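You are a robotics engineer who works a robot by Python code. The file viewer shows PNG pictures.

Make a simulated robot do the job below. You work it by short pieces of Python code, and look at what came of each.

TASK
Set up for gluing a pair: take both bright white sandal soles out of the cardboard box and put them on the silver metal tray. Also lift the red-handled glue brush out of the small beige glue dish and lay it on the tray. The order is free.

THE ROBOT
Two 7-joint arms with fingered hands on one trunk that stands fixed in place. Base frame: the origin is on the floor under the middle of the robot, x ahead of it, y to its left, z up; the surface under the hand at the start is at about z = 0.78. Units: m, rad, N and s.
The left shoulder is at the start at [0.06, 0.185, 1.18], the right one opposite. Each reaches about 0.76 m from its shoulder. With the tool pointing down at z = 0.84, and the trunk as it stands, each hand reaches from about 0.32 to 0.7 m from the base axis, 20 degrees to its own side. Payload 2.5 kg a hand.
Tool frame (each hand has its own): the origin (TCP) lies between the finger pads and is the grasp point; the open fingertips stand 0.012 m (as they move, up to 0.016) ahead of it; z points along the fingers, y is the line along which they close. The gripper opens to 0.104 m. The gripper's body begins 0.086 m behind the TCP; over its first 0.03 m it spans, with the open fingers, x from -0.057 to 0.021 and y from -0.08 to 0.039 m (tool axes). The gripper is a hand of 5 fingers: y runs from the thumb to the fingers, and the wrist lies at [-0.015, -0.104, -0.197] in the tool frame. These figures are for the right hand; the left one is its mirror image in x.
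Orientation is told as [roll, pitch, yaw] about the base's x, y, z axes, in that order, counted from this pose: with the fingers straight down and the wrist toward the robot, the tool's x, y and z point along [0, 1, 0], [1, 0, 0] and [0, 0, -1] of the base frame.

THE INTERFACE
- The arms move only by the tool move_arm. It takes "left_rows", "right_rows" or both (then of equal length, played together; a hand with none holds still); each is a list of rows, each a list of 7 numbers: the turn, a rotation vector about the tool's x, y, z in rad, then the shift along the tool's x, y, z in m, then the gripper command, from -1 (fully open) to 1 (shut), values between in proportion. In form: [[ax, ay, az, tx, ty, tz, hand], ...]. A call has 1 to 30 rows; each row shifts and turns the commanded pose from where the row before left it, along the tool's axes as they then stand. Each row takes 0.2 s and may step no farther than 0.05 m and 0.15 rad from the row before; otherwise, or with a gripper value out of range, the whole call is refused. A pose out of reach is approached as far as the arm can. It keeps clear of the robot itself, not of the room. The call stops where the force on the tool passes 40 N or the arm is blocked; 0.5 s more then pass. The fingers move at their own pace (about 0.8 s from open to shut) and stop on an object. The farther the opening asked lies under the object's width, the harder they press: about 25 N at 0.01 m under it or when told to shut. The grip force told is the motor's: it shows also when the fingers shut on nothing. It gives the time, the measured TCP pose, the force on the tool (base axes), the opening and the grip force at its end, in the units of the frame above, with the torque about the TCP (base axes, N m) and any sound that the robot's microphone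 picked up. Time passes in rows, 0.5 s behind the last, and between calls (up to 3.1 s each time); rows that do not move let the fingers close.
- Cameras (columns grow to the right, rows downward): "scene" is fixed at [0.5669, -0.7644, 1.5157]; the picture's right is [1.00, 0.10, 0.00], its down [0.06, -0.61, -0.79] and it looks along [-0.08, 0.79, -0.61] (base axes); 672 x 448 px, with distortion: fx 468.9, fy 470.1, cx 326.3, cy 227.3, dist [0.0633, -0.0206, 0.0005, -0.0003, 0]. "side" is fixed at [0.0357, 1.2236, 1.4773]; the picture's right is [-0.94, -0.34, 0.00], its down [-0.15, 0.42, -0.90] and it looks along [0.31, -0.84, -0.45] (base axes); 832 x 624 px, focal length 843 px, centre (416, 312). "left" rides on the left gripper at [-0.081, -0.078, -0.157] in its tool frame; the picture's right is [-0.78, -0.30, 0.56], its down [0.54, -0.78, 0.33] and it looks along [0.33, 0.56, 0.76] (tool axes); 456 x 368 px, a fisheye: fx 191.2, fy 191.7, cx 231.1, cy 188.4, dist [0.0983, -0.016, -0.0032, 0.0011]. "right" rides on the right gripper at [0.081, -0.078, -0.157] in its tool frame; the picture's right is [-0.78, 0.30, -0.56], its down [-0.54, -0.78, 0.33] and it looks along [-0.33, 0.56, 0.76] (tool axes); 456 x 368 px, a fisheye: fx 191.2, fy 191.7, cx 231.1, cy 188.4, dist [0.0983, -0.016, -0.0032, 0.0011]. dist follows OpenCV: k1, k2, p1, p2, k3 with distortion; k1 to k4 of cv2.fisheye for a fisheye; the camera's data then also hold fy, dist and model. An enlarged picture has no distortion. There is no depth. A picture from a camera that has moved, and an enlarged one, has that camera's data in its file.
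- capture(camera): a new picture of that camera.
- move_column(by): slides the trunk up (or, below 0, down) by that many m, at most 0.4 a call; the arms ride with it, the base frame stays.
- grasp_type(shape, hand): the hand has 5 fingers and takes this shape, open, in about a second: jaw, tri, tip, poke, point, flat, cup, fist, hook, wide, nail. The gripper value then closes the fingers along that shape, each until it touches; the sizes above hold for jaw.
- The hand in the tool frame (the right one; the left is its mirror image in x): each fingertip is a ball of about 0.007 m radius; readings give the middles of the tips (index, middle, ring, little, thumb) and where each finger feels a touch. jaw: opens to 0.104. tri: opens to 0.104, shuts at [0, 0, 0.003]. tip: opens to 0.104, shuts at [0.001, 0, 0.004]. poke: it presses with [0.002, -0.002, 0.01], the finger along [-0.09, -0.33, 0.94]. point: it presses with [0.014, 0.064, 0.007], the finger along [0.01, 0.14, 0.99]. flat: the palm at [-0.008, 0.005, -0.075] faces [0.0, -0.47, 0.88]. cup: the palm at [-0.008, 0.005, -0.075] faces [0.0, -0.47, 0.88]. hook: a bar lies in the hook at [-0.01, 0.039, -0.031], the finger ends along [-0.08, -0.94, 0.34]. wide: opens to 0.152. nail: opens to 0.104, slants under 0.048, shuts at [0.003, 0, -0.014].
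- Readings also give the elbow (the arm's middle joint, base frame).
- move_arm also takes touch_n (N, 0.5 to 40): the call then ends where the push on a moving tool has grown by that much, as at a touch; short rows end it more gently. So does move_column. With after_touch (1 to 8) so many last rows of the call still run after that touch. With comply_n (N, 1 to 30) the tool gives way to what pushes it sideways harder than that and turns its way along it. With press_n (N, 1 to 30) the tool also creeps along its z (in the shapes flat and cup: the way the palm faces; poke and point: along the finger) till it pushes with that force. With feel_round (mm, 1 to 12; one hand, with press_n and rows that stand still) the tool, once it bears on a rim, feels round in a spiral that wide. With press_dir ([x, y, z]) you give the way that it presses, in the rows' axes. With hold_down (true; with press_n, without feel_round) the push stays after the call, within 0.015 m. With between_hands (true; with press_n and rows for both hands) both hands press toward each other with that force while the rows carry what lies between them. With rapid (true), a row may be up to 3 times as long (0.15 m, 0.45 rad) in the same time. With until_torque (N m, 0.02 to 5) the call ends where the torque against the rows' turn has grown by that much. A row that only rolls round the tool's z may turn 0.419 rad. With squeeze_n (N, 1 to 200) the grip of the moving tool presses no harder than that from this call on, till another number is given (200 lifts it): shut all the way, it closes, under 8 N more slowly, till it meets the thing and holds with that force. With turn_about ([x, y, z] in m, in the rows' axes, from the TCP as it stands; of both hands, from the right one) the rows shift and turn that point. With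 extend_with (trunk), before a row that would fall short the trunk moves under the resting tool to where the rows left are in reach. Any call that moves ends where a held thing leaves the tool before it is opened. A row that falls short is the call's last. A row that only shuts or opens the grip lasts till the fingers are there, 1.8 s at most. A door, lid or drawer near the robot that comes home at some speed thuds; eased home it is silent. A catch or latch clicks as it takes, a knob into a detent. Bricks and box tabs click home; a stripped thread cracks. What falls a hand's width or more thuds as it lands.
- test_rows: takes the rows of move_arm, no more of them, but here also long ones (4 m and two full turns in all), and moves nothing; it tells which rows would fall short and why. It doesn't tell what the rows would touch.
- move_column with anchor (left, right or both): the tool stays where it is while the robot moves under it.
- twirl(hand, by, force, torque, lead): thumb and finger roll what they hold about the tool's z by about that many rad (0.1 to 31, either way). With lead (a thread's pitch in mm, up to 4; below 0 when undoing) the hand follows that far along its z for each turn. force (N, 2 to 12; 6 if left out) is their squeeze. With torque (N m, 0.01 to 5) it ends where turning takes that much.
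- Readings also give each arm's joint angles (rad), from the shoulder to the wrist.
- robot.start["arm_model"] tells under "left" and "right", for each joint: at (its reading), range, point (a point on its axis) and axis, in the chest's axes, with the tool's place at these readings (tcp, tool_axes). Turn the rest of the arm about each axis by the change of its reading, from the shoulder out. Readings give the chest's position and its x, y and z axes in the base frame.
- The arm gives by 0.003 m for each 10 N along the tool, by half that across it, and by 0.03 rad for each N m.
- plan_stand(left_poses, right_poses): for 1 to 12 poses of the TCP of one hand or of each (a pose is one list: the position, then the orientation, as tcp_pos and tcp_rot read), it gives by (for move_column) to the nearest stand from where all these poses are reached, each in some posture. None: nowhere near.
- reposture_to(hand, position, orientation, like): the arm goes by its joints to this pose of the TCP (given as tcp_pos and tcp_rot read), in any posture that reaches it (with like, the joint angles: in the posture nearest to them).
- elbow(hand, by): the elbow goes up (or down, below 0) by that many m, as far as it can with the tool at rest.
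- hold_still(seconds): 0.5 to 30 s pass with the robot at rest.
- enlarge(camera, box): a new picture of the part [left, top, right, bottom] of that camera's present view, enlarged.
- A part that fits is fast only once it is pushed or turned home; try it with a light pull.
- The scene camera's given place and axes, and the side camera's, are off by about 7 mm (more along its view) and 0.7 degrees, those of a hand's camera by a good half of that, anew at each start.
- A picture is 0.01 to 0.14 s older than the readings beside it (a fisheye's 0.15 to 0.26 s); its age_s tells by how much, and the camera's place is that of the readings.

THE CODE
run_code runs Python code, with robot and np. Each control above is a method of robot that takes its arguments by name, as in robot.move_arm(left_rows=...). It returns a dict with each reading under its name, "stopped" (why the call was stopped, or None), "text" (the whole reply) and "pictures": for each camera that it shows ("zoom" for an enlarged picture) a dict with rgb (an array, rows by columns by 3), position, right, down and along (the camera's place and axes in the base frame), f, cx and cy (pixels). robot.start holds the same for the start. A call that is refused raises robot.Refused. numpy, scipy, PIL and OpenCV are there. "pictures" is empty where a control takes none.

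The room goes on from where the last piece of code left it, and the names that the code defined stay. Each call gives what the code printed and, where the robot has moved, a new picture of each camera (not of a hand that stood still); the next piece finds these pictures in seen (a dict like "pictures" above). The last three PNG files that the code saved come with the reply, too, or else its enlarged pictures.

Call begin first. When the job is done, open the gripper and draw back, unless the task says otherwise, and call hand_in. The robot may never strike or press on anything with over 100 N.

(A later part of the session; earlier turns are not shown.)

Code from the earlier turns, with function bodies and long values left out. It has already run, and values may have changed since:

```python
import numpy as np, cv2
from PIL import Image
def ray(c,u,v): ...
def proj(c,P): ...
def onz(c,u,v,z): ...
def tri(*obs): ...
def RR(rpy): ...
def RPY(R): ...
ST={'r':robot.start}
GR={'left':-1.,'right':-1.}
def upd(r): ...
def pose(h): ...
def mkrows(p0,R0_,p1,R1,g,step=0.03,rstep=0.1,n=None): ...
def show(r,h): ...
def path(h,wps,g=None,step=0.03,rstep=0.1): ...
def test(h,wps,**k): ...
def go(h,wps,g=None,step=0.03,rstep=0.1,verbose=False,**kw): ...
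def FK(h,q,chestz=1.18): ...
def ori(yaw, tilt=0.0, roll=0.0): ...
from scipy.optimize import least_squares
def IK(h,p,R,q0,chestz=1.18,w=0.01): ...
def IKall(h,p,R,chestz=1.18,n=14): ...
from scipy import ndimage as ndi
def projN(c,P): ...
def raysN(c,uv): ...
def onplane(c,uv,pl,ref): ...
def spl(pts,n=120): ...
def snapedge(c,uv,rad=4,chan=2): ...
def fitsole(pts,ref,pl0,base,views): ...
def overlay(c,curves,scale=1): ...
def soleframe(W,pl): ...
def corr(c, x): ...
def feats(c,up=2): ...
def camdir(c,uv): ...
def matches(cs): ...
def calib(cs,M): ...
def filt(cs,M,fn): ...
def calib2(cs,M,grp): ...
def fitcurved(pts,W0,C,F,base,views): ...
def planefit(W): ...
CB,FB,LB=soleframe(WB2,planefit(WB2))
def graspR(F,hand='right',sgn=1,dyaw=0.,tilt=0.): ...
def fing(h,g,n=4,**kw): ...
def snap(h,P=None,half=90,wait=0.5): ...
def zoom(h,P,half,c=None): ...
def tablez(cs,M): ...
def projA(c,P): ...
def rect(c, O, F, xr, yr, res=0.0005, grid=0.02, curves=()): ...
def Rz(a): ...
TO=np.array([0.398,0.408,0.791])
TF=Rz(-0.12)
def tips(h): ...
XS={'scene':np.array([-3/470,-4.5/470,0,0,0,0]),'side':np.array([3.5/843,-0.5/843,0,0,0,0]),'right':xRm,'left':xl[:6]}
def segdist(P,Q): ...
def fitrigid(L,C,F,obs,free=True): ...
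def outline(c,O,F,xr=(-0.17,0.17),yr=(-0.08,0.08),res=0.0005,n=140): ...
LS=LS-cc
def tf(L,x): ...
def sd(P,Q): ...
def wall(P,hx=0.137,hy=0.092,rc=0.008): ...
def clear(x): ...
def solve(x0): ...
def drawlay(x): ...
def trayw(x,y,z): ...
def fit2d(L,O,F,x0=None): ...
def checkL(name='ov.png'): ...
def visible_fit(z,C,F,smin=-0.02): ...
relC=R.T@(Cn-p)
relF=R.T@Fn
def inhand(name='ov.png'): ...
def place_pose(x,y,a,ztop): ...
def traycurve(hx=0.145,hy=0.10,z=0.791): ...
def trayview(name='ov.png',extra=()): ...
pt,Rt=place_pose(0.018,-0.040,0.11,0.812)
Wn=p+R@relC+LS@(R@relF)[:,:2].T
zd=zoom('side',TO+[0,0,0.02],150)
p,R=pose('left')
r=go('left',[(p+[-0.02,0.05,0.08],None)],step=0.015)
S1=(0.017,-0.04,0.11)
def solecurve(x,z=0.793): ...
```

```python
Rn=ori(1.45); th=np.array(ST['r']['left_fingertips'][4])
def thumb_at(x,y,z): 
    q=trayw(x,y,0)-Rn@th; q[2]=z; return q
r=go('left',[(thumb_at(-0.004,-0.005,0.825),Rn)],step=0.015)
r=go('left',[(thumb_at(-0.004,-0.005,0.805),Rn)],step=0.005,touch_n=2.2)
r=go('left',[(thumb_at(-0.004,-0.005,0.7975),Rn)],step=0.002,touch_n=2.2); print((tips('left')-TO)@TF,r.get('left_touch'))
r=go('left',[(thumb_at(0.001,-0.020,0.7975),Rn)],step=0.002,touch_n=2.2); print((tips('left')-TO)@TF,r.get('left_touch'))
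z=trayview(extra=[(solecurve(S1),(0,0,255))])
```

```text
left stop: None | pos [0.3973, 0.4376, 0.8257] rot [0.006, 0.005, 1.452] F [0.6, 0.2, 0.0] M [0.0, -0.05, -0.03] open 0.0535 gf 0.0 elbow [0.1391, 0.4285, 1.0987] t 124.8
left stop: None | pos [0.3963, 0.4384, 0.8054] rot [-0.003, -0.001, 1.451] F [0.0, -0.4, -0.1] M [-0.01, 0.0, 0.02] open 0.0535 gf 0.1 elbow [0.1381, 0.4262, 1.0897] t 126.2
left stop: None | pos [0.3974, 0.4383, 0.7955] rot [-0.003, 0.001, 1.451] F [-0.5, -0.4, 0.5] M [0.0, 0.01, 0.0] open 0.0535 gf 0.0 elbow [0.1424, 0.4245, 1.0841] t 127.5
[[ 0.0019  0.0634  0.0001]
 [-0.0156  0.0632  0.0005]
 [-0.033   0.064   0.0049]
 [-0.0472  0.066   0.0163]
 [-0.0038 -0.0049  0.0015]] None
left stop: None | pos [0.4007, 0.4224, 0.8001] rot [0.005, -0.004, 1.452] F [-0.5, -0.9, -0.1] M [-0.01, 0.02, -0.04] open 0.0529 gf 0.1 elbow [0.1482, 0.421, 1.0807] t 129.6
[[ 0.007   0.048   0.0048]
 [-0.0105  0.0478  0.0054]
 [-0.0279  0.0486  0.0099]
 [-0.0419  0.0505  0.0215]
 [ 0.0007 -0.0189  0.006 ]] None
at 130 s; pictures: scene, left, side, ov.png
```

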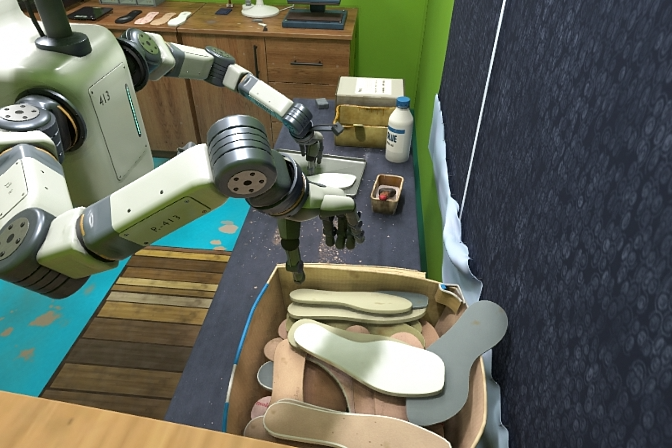

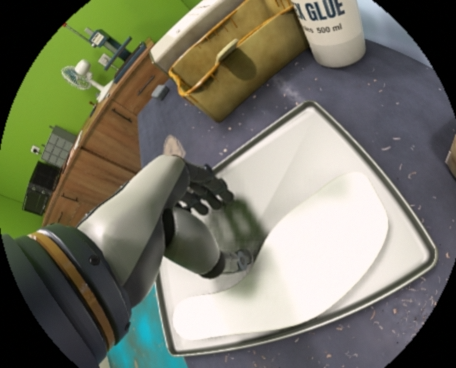

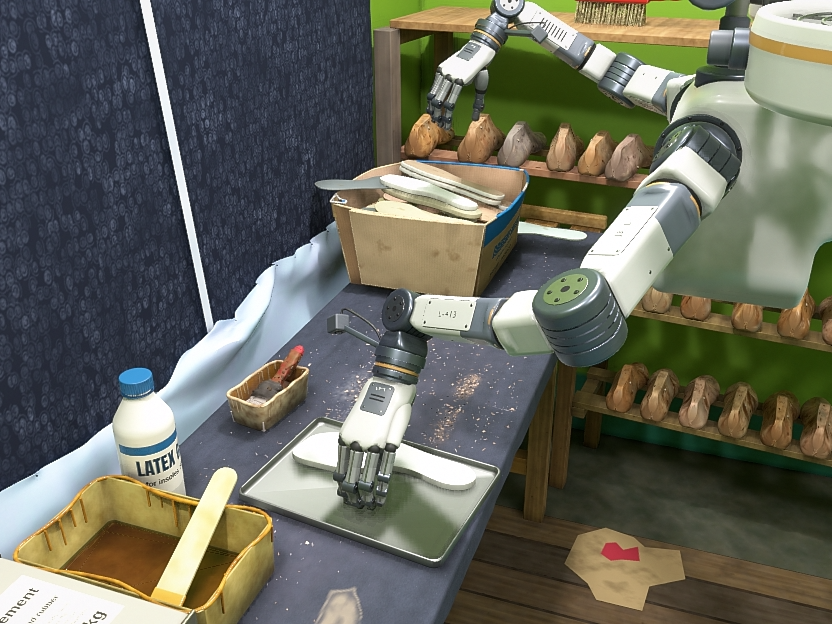

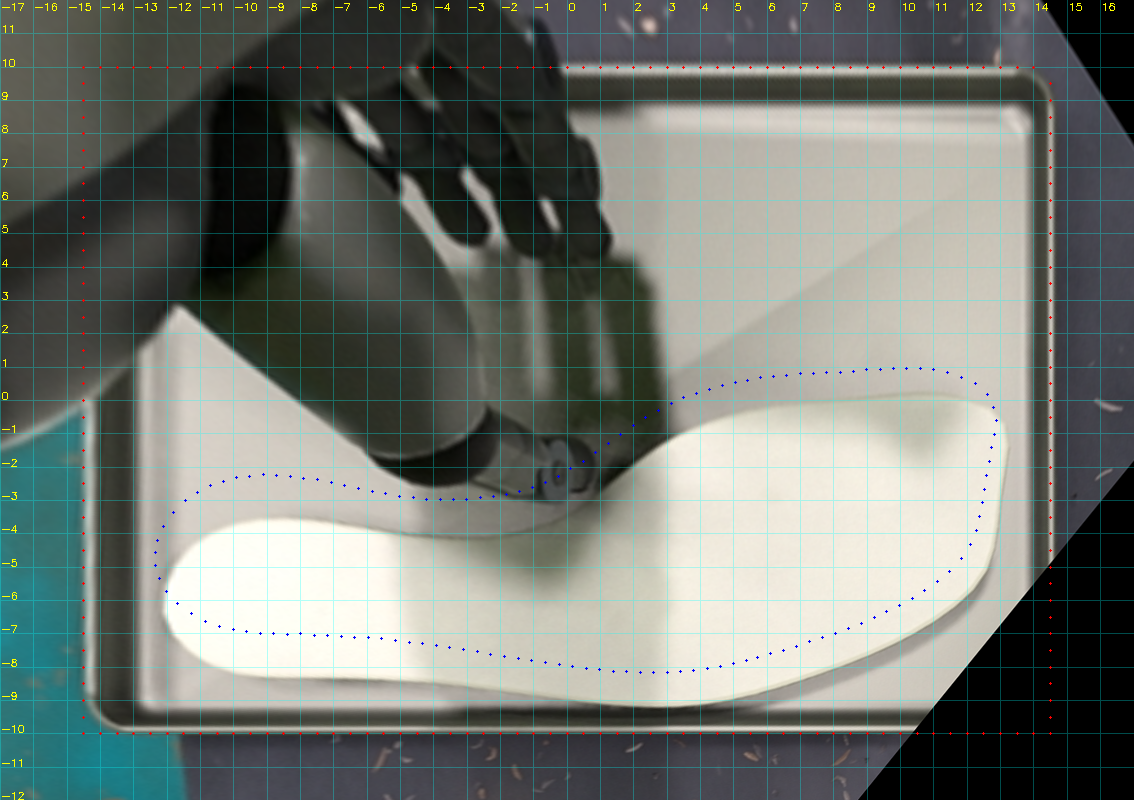

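```python
S1=(0.020,-0.0505,0.135)
p,R=pose('left')
r=go('left',[(p+[0,0.005,0.03],None)],step=0.008)
r=go('left',[([0.42,0.42,0.90],None),([0.44,0.40,0.93],ori(0.6))],g=-0.3,step=0.03)
VB=[]
for w in [([0.55,-0.37,1.06],ori(1.1,-0.2)),([0.62,-0.38,1.07],ori(0.3,-0.1)),([0.63,-0.36,1.07],ori(-0.25,0.0))]:
    t=test('right',[w]); print(t.split('\n')[0])
    if 'every row' in t:
        r=go('right',[w]); VB.append(snap('right',[0.585,-0.335,0.935],95))
ZsB=zoom('scene',[0.585,-0.335,0.935],100); ZdB=zoom('side',[0.585,-0.335,0.94],80)
Image.fromarray(np.hstack([v[1]['rgb'] if v[1]['rgb'].shape==(456,456,3) else np.pad(v[1]['rgb'],((0,456-v[1]['rgb'].shape[0]),(0,456-v[1]['rgb'].shape[1]),(0,0))) for v in VB])).save('ov.png')
Image.fromarray(ZsB['rgb']).save('ov2.png');Image.fromarray(ZdB['rgb']).save('ov3.png')
```

```text
left stop: None | pos [0.401, 0.4283, 0.8299] rot [0.003, -0.002, 1.452] F [-0.4, 0.6, 0.5] M [-0.01, 0.0, 0.01] open 0.0528 gf 0.1 elbow [0.1471, 0.4303, 1.0957] t 131.3
left stop: None | pos [0.4387, 0.4004, 0.929] rot [0.004, -0.005, 0.599] F [0.3, 0.3, 0.8] M [0.0, 0.03, 0.0] open 0.0664 gf 0.0 elbow [0.1038, 0.4496, 1.1555] t 134.3
every row is in reach
right stop: None | pos [0.5523, -0.3698, 1.0607] rot [-0.199, 0.001, 1.097] F [0.9, 0.5, -0.5] M [-0.04, -0.05, -0.02] open 0.0678 gf 0.2 elbow [0.245, -0.3781, 1.1722] t 135.5
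every row is in reach
right stop: None | pos [0.6187, -0.3803, 1.0697] rot [-0.097, -0.001, 0.302] F [0.0, 0.1, -0.2] M [0.01, 0.0, 0.0] open 0.0678 gf 0.1 elbow [0.2746, -0.3472, 1.1888] t 138.2
every row is in reach
right stop: None | pos [0.6305, -0.3599, 1.0697] rot [0.005, -0.006, -0.253] F [-0.3, 0.3, 0.6] M [0.03, -0.01, 0.01] open 0.0678 gf 0.0 elbow [0.2742, -0.3521, 1.1854] t 140.3
at 141 s; pictures: scene, right, left, side, ov.png, ov2.png, ov3.png
```

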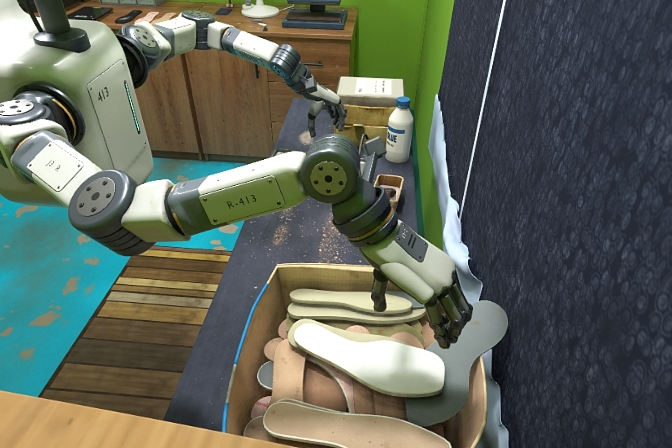

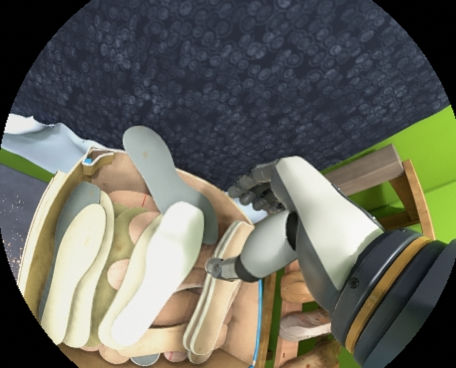

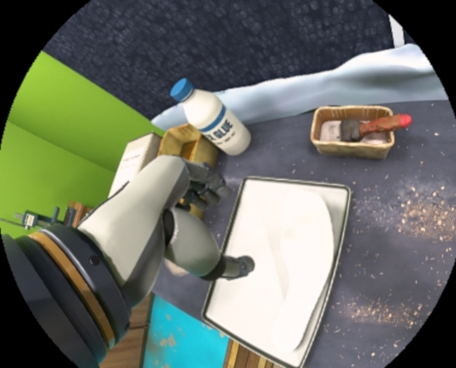

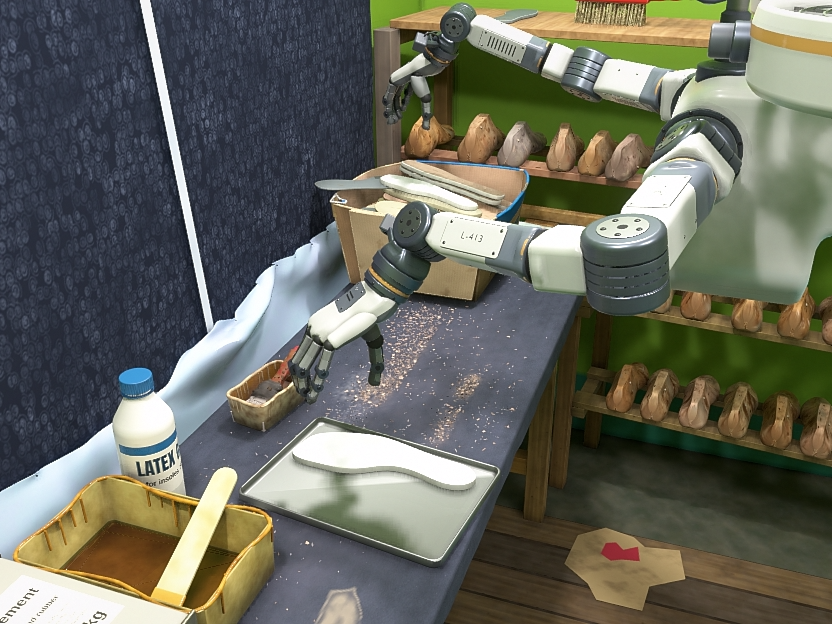

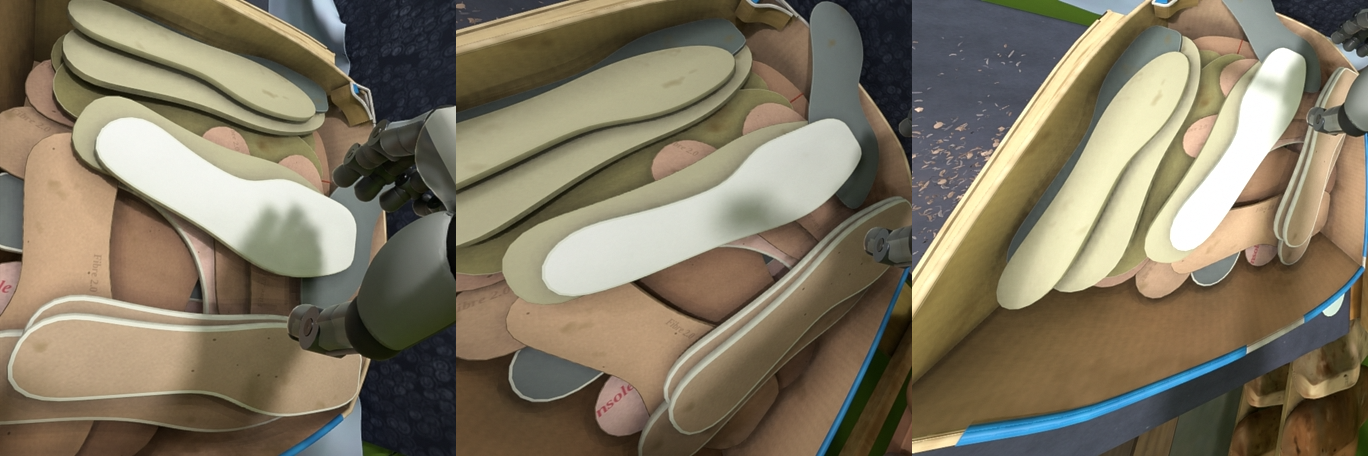

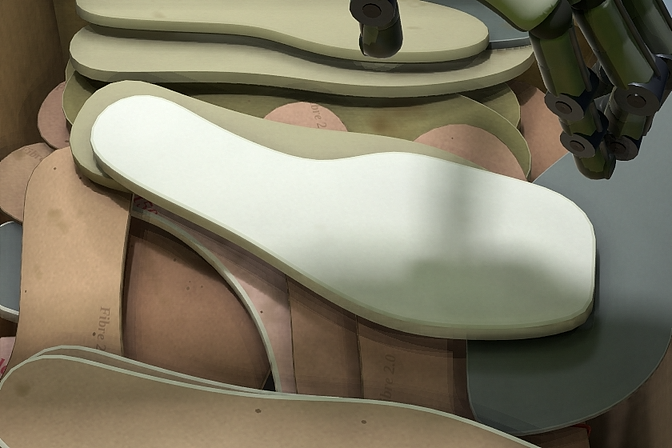

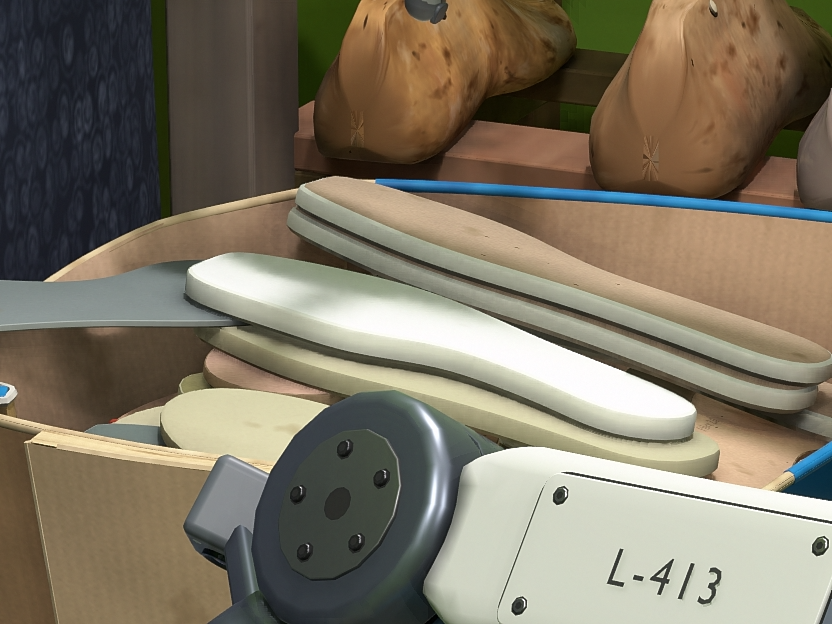

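```python
b0=np.array([(97,140),(105,125),(125,117),(150,123),(185,148),(215,170),(245,182),(280,180),(310,190),(345,206),(356,225),(354,255),(345,268),(310,277),(275,268),(240,248),(200,222),(150,191),(110,165)])
b1=np.array([(542,268),(548,248),(575,229),(620,213),(670,200),(710,188),(735,175),(760,150),(800,129),(835,119),(850,128),(860,150),(855,170),(830,198),(795,221),(750,235),(700,250),(650,270),(600,290),(570,296),(550,288)])-[456,0]
b2=np.array([(1170,232),(1180,205),(1205,170),(1230,135),(1240,110),(1255,75),(1275,50),(1290,48),(1304,60),(1302,95),(1288,128),(1262,163),(1235,197),(1210,232),(1190,250),(1175,247)])-[912,0]
bs=[(91,135),(98,110),(130,96),(170,101),(220,125),(270,150),(320,160),(390,152),(440,158),(500,176),(560,195),(590,215),(595,250),(592,295),(570,318),(500,330),(430,325),(370,305),(300,270),(240,236),(170,200),(110,165)]
bd=[(188,268),(230,253),(300,263),(380,281),(450,300),(520,328),(580,355),(650,381),(695,405),(690,416),(640,418),(590,405),(540,382),(490,355),(440,345),(380,337),(300,313),(230,293),(195,280)]
camsB=[corr(v[1],XS['right']) for v in VB]+[corr(ZsB,XS['scene']),corr(ZdB,XS['side'])]
obs=list(zip(camsB,[b0,b1,b2,bs,bd],[0.0012]*3+[0.003]*2))
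CB2,FB2,WB3=fitrigid(LS*0.96,CB,FB,obs)
print(CB2,FB2); print(RPY(graspR(FB2,dyaw=-0.08))); print('len',np.ptp((WB3-CB2)@FB2,axis=0))
ims=[cv2.resize(overlay(cc,[(WB3,(255,0,0))]),None,fx=456/cc['rgb'].shape[0],fy=456/cc['rgb'].shape[0]) for cc in camsB]
top=np.hstack(ims[:3]); bot=np.hstack(ims[3:]); w=max(top.shape[1],bot.shape[1])
Image.fromarray(np.vstack([np.pad(a,((0,0),(0,w-a.shape[1]),(0,0))) for a in (top,bot)])).save('ov.png')
```

```text
[-0.0691  0.0305  0.0305 -0.0005 -0.0108  0.0007 -0.0188 -0.0233  0.0005
 -0.0032 -0.0006  0.0002  0.0004  0.     -0.0032 -0.0042  0.0044 -0.0034] 3.801752927629517
[ 0.59   -0.339   0.9377] [[ 0.9484  0.3025 -0.0948]
 [-0.3095  0.9484 -0.0692]
 [ 0.069   0.095   0.9931]]
[-0.0615 -0.1004  1.1818]
len [0.2406 0.0797 0.    ]
at 141 s; pictures: ov.png
```

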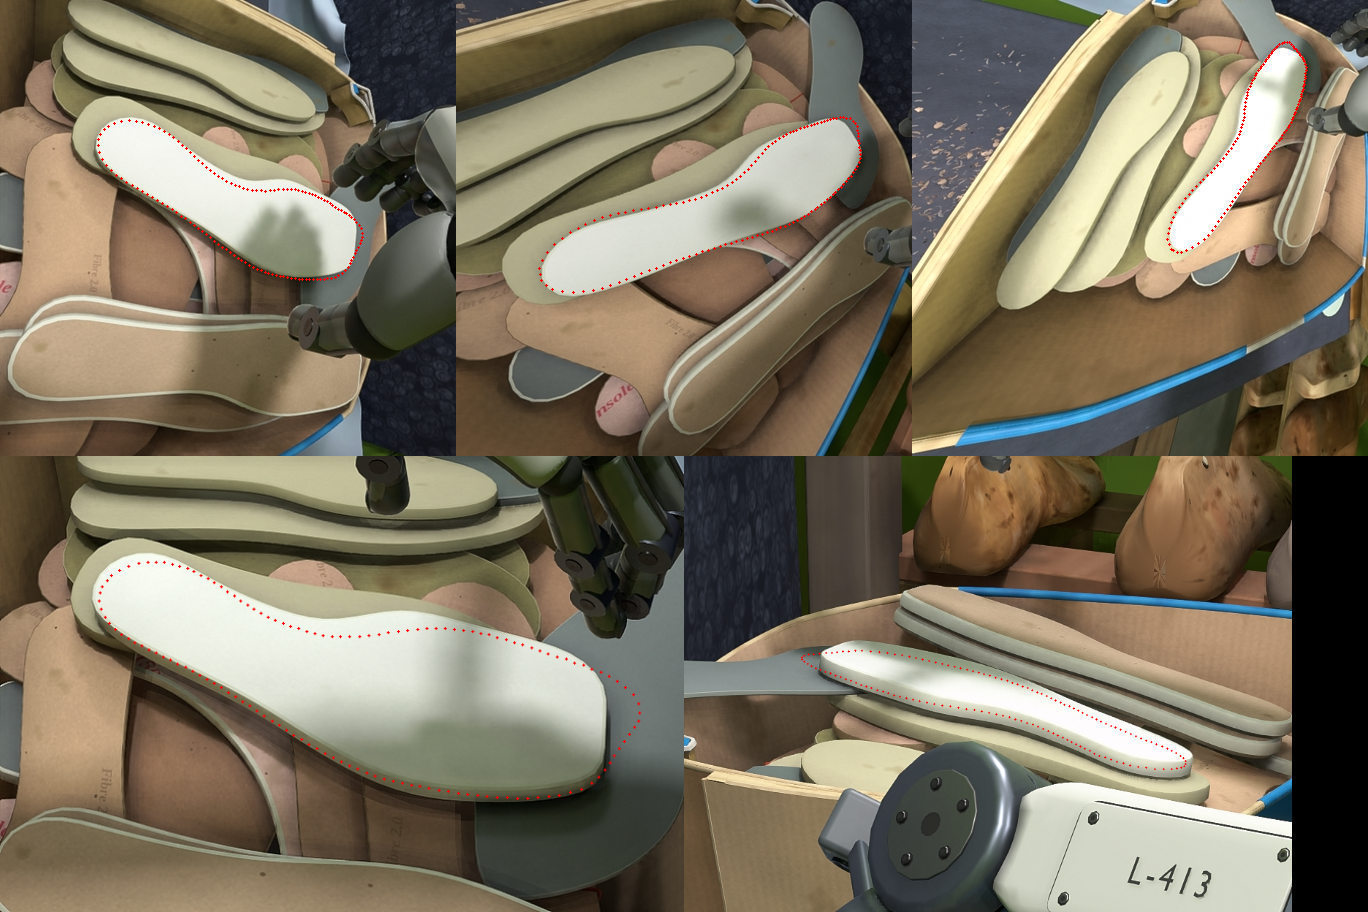

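```python
uvb=spl([tuple(x) for x in b1],140); uvb,_,_=snapedge(camsB[1],uvb,2.5); uvb=ndi.gaussian_filter1d(uvb,1.0,axis=0,mode='wrap')
ref=(0.59,-0.339)
oth=[obs[i] for i in (0,2,3,4)]
def f(x):
    W=onplane(camsB[1],uvb,x[:3],ref); out=[]
    for k,(c,pts,sd_) in enumerate(oth):
        s=np.linalg.norm(CB2-c['position'])/c['f']
        out.append(segdist(np.array(pts,float),np.c_[projA(c,W)]+x[3+2*k:5+2*k]/s)*s/0.0007); out.append(x[3+2*k:5+2*k]/sd_)
    return np.concatenate(out)
s=least_squares(f,np.r_[0.937,0.1,0.07,np.zeros(8)],loss='soft_l1',x_scale=0.01); print(s.x,np.sqrt(np.mean(s.fun**2)))
WB3=onplane(camsB[1],uvb,s.x[:3],ref); CB2,FB2,LB2=soleframe(WB3,s.x[:3]); print(RPY(graspR(FB2,dyaw=-0.08)))
ims=[cv2.resize(overlay(cc,[(WB3,(255,0,0))]),None,fx=456/cc['rgb'].shape[0],fy=456/cc['rgb'].shape[0]) for cc in camsB]
top=np.hstack(ims[:3]); bot=np.hstack(ims[3:]); w=max(top.shape[1],bot.shape[1])
Image.fromarray(np.vstack([np.pad(a,((0,0),(0,w-a.shape[1]),(0,0))) for a in (top,bot)])).save('ov.png')
```

```text
[ 0.9362  0.1025  0.0808  0.0019 -0.0032  0.0011 -0.0012 -0.0024 -0.0046
  0.0024 -0.0058] 2.4065541145790066
centroid [ 0.5877 -0.3378  0.9361] axis [ 0.9476 -0.3113  0.0719] normal [-0.1016 -0.0801  0.9916] ext [-0.1295 -0.0402] [0.1049 0.0405]
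  s -0.115: -0.0156 0.0238 w 0.0394
  s -0.100: -0.0199 0.0252 w 0.0451
  s -0.085: -0.0218 0.0232 w 0.0449
  s -0.070: -0.0236 0.0205 w 0.0441
  s -0.055: -0.0261 0.0179 w 0.0441
  s -0.040: -0.0284 0.0175 w 0.0459
  s -0.025: -0.0316 0.0196 w 0.0512
  s -0.010: -0.0352 0.0255 w 0.0607
  s 0.005: -0.0383 0.0334 w 0.0717
  s 0.020: -0.0400 0.0378 w 0.0778
  s 0.035: -0.0399 0.0390 w 0.0789
  s 0.050: -0.0375 0.0398 w 0.0773
  s 0.065: -0.0328 0.0405 w 0.0733
  s 0.080: -0.0269 0.0391 w 0.0660
  s 0.095: -0.0183 0.0309 w 0.0491
[-0.0636 -0.1132  1.1808]
at 141 s; pictures: ov.png
```

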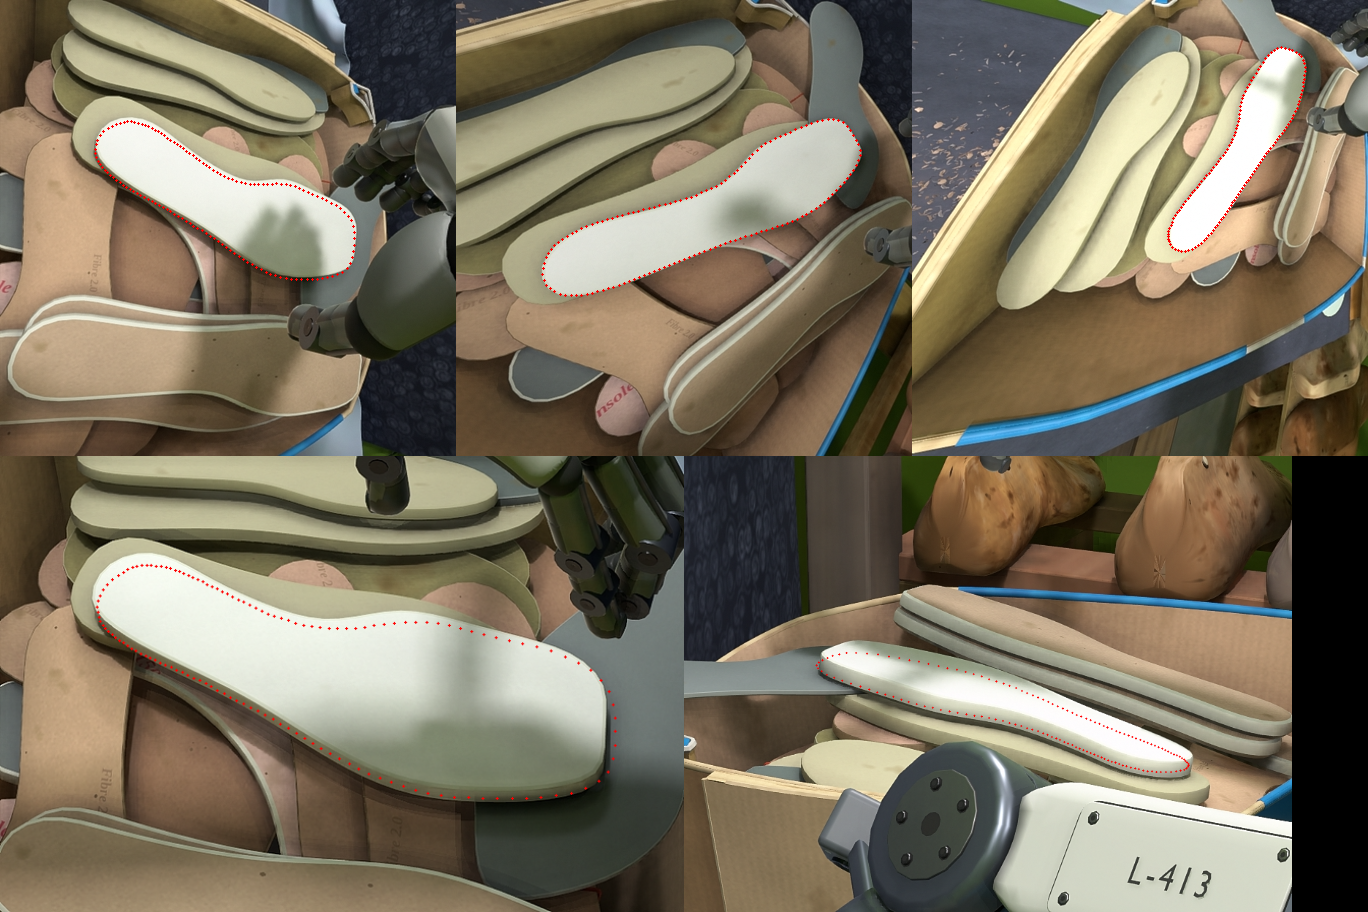

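```python
CB3=CB2+[0,0,0.004]; nB=FB2[:,2]
RB=graspR(FB2,dyaw=-0.08,tilt=-0.03); GB=CB3+FB2@[-0.048,-0.004,0]; print(GB,RPY(RB))
r=go('left',[([0.43,0.41,0.89],None)])
wp=[([0.56,-0.34,1.06],ori(0.7,-0.1)),(GB+nB*0.09,RB),(GB+nB*0.025,RB)]
t=test('right',wp+[(GB-nB*0.005,RB)]); print(t)
if 'every row' in t:
    r=go('right',wp[:2],g=-0.25); r=go('right',wp[2:],step=0.012)
def checkR(W,C,F,P):
    c,z=snap('right',P,75); zs=zoom('scene',P+[0.02,0,0],80); zd=zoom('side',P+[0.01,0,0.01],70)
    cs=[corr(z,XS['right']),corr(zs,XS['scene']),corr(zd,XS['side'])]
    for n,cc,s in zip(('ov.png','ov2.png','ov3.png'),cs,(2,1,1)):
        Image.fromarray(overlay(cc,[(W,(255,0,0)),(tips('right'),(0,255,0))],s)).save(n)
    print((tips('right')-C)@F); return cs
cs=checkR(WB3+[0,0,0.004],CB3,FB2,GB)
```

```text
[ 0.541  -0.3267  0.9362] [-0.0936 -0.1132  1.1808]
left stop: None | pos [0.4296, 0.4078, 0.8916] rot [0.003, -0.006, 0.599] F [-0.3, 0.6, -0.5] M [-0.02, -0.02, 0.01] open 0.0664 gf 0.1 elbow [0.098, 0.4533, 1.1521] t 141.6
every row is in reach
right fingertips at the last pose, as now bent (base frame): [[0.551, -0.288, 0.932], [0.567, -0.294, 0.933], [0.582, -0.301, 0.939], [0.595, -0.306, 0.952], [0.525, -0.366, 0.924]]
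right stop: None | pos [0.5306, -0.3353, 1.028] rot [-0.09, -0.108, 1.176] F [0.0, -0.3, 0.7] M [0.0, 0.01, 0.03] open 0.0663 gf 0.0 elbow [0.236, -0.3837, 1.1409] t 145.1
right stop: None | pos [0.5377, -0.3293, 0.9596] rot [-0.095, -0.112, 1.186] F [-0.3, 0.5, 0.1] M [0.0, -0.01, -0.02] open 0.0663 gf 0.1 elbow [0.2353, -0.3817, 1.1158] t 146.8
[[-0.0506  0.0351  0.0195]
 [-0.0349  0.0339  0.0203]
 [-0.0192  0.0336  0.0253]
 [-0.0039  0.0345  0.0368]
 [-0.052  -0.0449  0.0211]]
at 147 s; pictures: scene, right, left, side, ov.png, ov2.png, ov3.png
```

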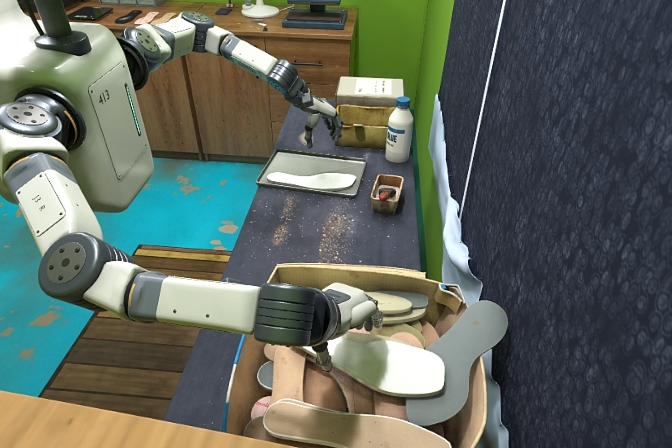

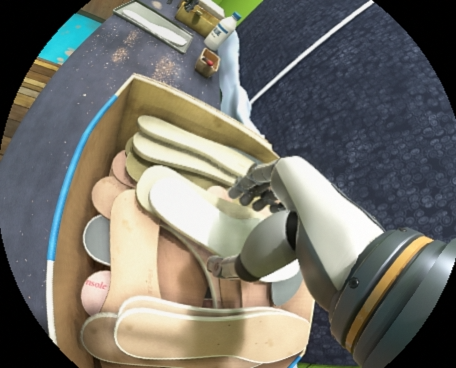

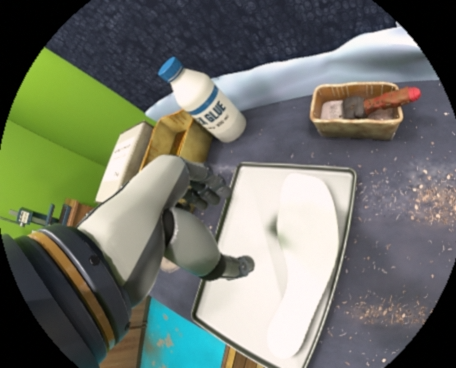

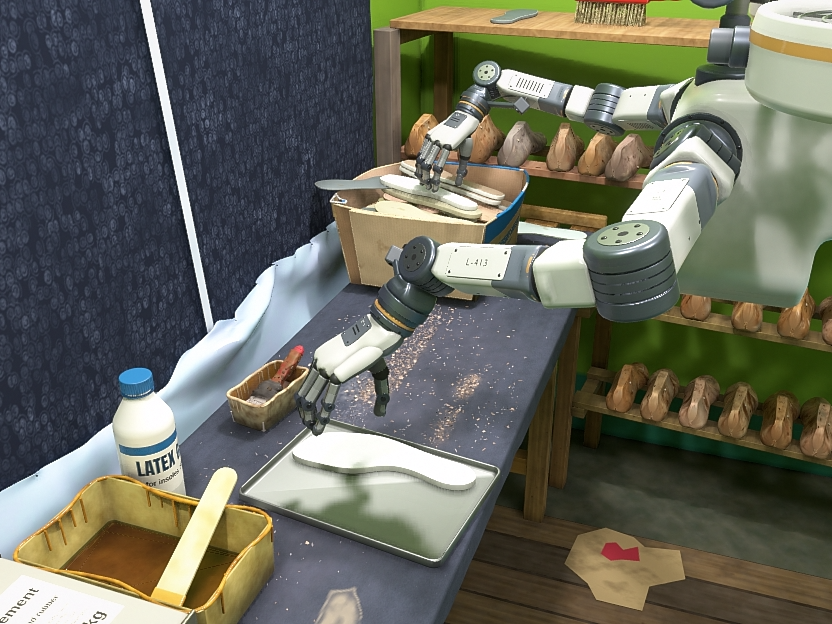

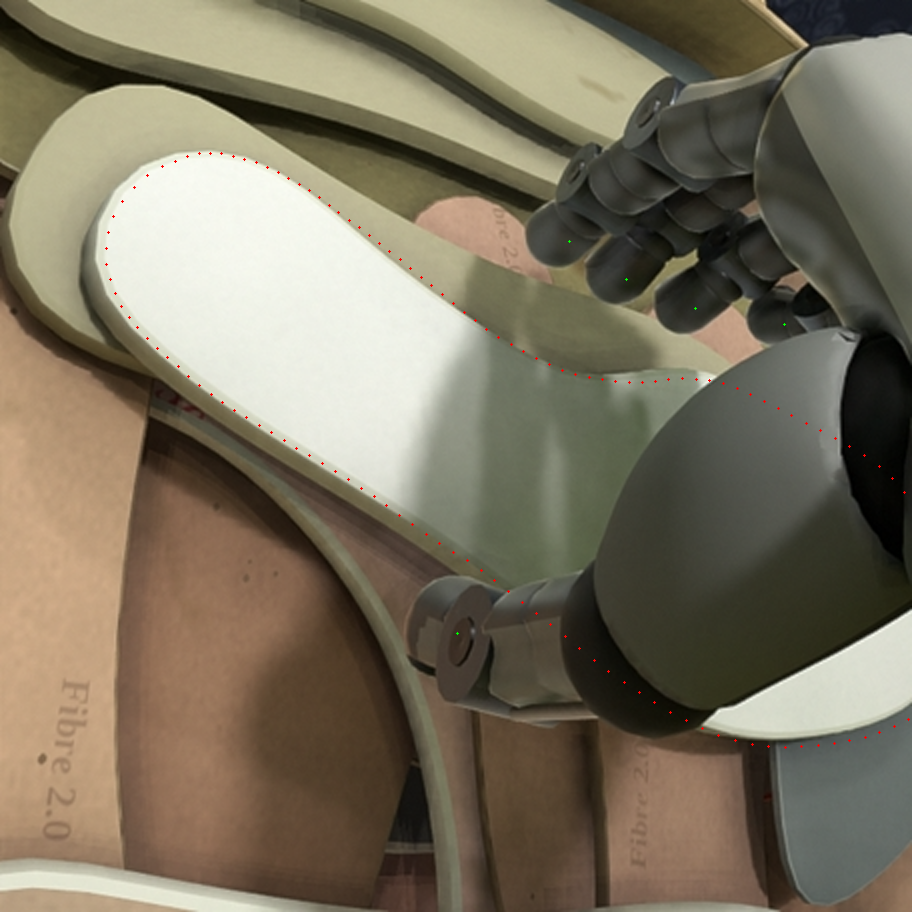

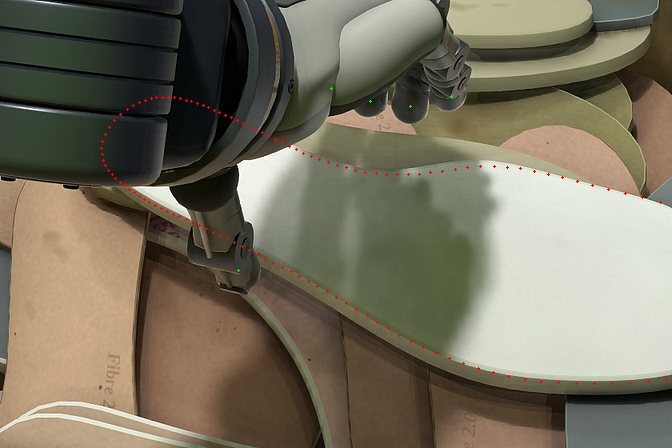

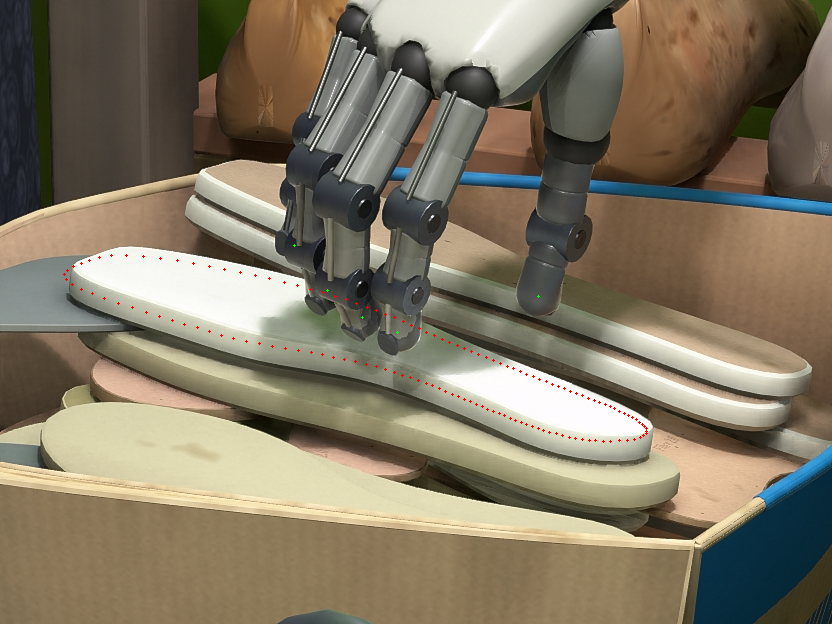

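```python
r=go('right',[(GB+nB*0.008,RB)],step=0.004,touch_n=2.2); print((tips('right')-CB3)@FB2,r.get('right_touch'))
for i in range(8):
    d=((tips('right')-CB3)@FB2)[[0,1,4],2]
    if r.get('right_touch') or d.mean()<-0.0022: break
    r=upd(robot.move_arm(right_rows=[[0,0,0,0,0,float(min(0.002,d.mean()+0.003)),GR['right']]],touch_n=2.0)); print(((tips('right')-CB3)@FB2)[:,2],r.get('right_touch'),r['right_force'])
cs=checkR(WB3+[0,0,0.004],CB3,FB2,GB)
```

```text
right stop: None | pos [0.5416, -0.3259, 0.943] rot [-0.096, -0.11, 1.178] F [0.0, -0.4, 0.9] M [-0.03, 0.01, 0.02] open 0.0663 gf 0.1 elbow [0.2396, -0.3759, 1.1082] t 148.7
[[-0.0488  0.0378  0.002 ]
 [-0.0331  0.0365  0.0028]
 [-0.0174  0.0361  0.0079]
 [-0.0021  0.0369  0.0194]
 [-0.0508 -0.0421  0.0038]] None
[-0.0001  0.0008  0.0058  0.0174  0.0018] None [0.3, -0.2, 0.8]
[-0.0028 -0.002   0.003   0.0145 -0.0011] None [-0.6, -1.1, 0.4]
[-0.0031 -0.0023  0.0028  0.0144 -0.0014] [[0.0071, 0.0432, 0.0124], None, None, None, None] [1.5, 0.9, 0.1]
[[-0.0476  0.0361 -0.0031]
 [-0.032   0.0348 -0.0023]
 [-0.0162  0.0344  0.0027]
 [-0.001   0.0352  0.0143]
 [-0.0497 -0.0438 -0.0015]]
at 151 s; pictures: scene, right, side, ov.png, ov2.png, ov3.png
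```

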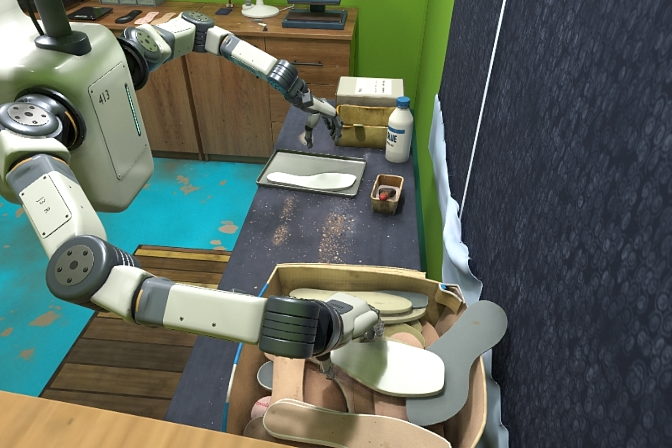

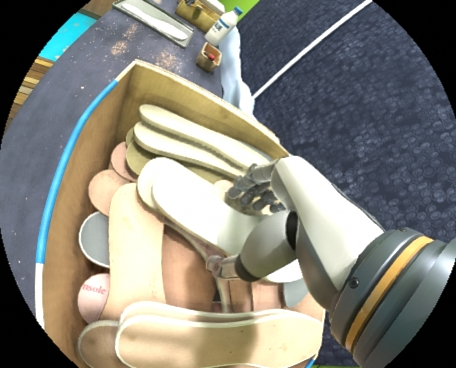

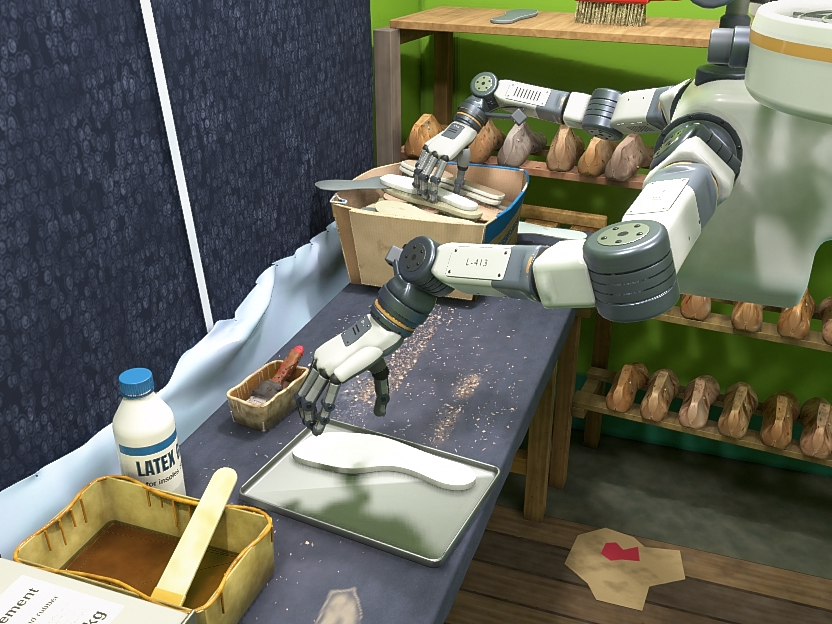

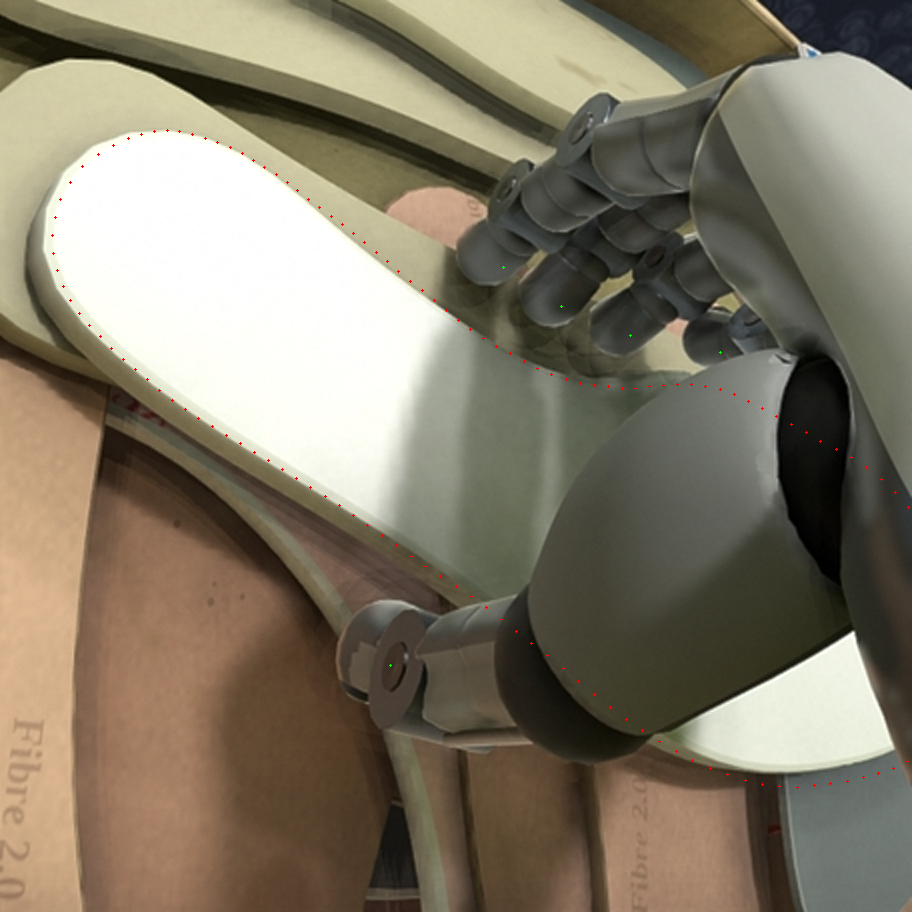

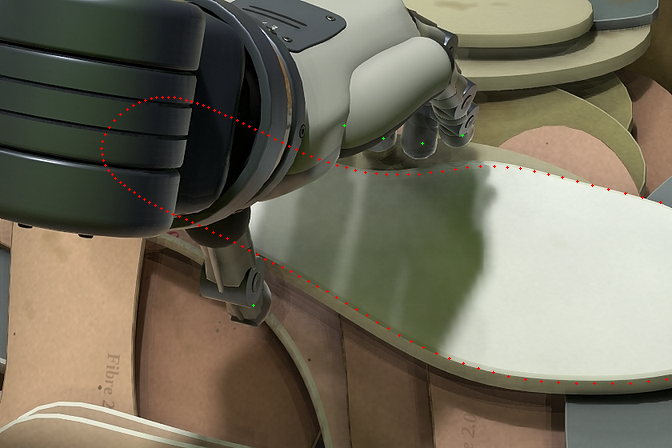

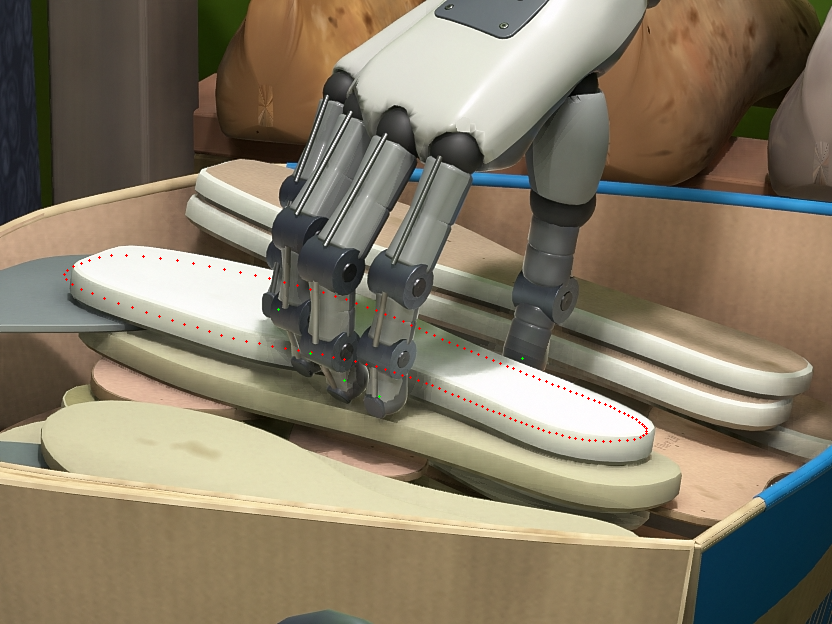

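```python
r=upd(robot.move_arm(right_rows=[[-0.0125,0,0,0,0,0.0003,GR['right']]]*2)); print((tips('right')-CB3)@FB2,r.get('right_touch'))
r=fing('right',0.0,2,squeeze_n=10); print(r.get('right_touch'))
r=fing('right',1.0,4,squeeze_n=10); show(r,'right'); print(r['right_fingertips'],r.get('right_touch'))
cs=checkR(WB3+[0,0,0.004],CB3,FB2,GB)
```

```text
[[-0.0486  0.039  -0.0012]
 [-0.0326  0.0371 -0.0006]
 [-0.0171  0.0373  0.0045]
 [-0.0018  0.0378  0.016 ]
 [-0.0502 -0.0409 -0.0019]] None
[[0.0079, 0.0248, 0.0038], [-0.0117, 0.0236, 0.0044], [-0.0287, 0.0271, 0.0028], None, [-0.0017, -0.0237, 0.0036]]
right stop: None | pos [0.543, -0.3243, 0.939] rot [-0.09, -0.141, 1.185] F [-0.4, -0.1, -0.1] M [0.02, 0.01, 0.0] open 0.0426 gf 9.8 elbow [0.2409, -0.3741, 1.1085] t 154.5
[[0.0062, 0.0295, 0.0041], [-0.011, 0.029, 0.0043], [-0.0279, 0.032, -0.0001], [-0.0417, 0.0251, -0.0129], [0.0015, -0.0271, 0.0022]] [[0.0073, 0.0251, 0.0036], [-0.0122, 0.0246, 0.004], [-0.0285, 0.0266, 0.0024], None, [-0.0005, -0.0233, 0.0037]]
[[-0.0505  0.0291 -0.001 ]
 [-0.0333  0.0273 -0.0008]
 [-0.0164  0.0288  0.0041]
 [-0.0035  0.0206  0.0171]
 [-0.0502 -0.0277 -0.0006]]
at 155 s; pictures: scene, right, side, ov.png, ov2.png, ov3.png
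```

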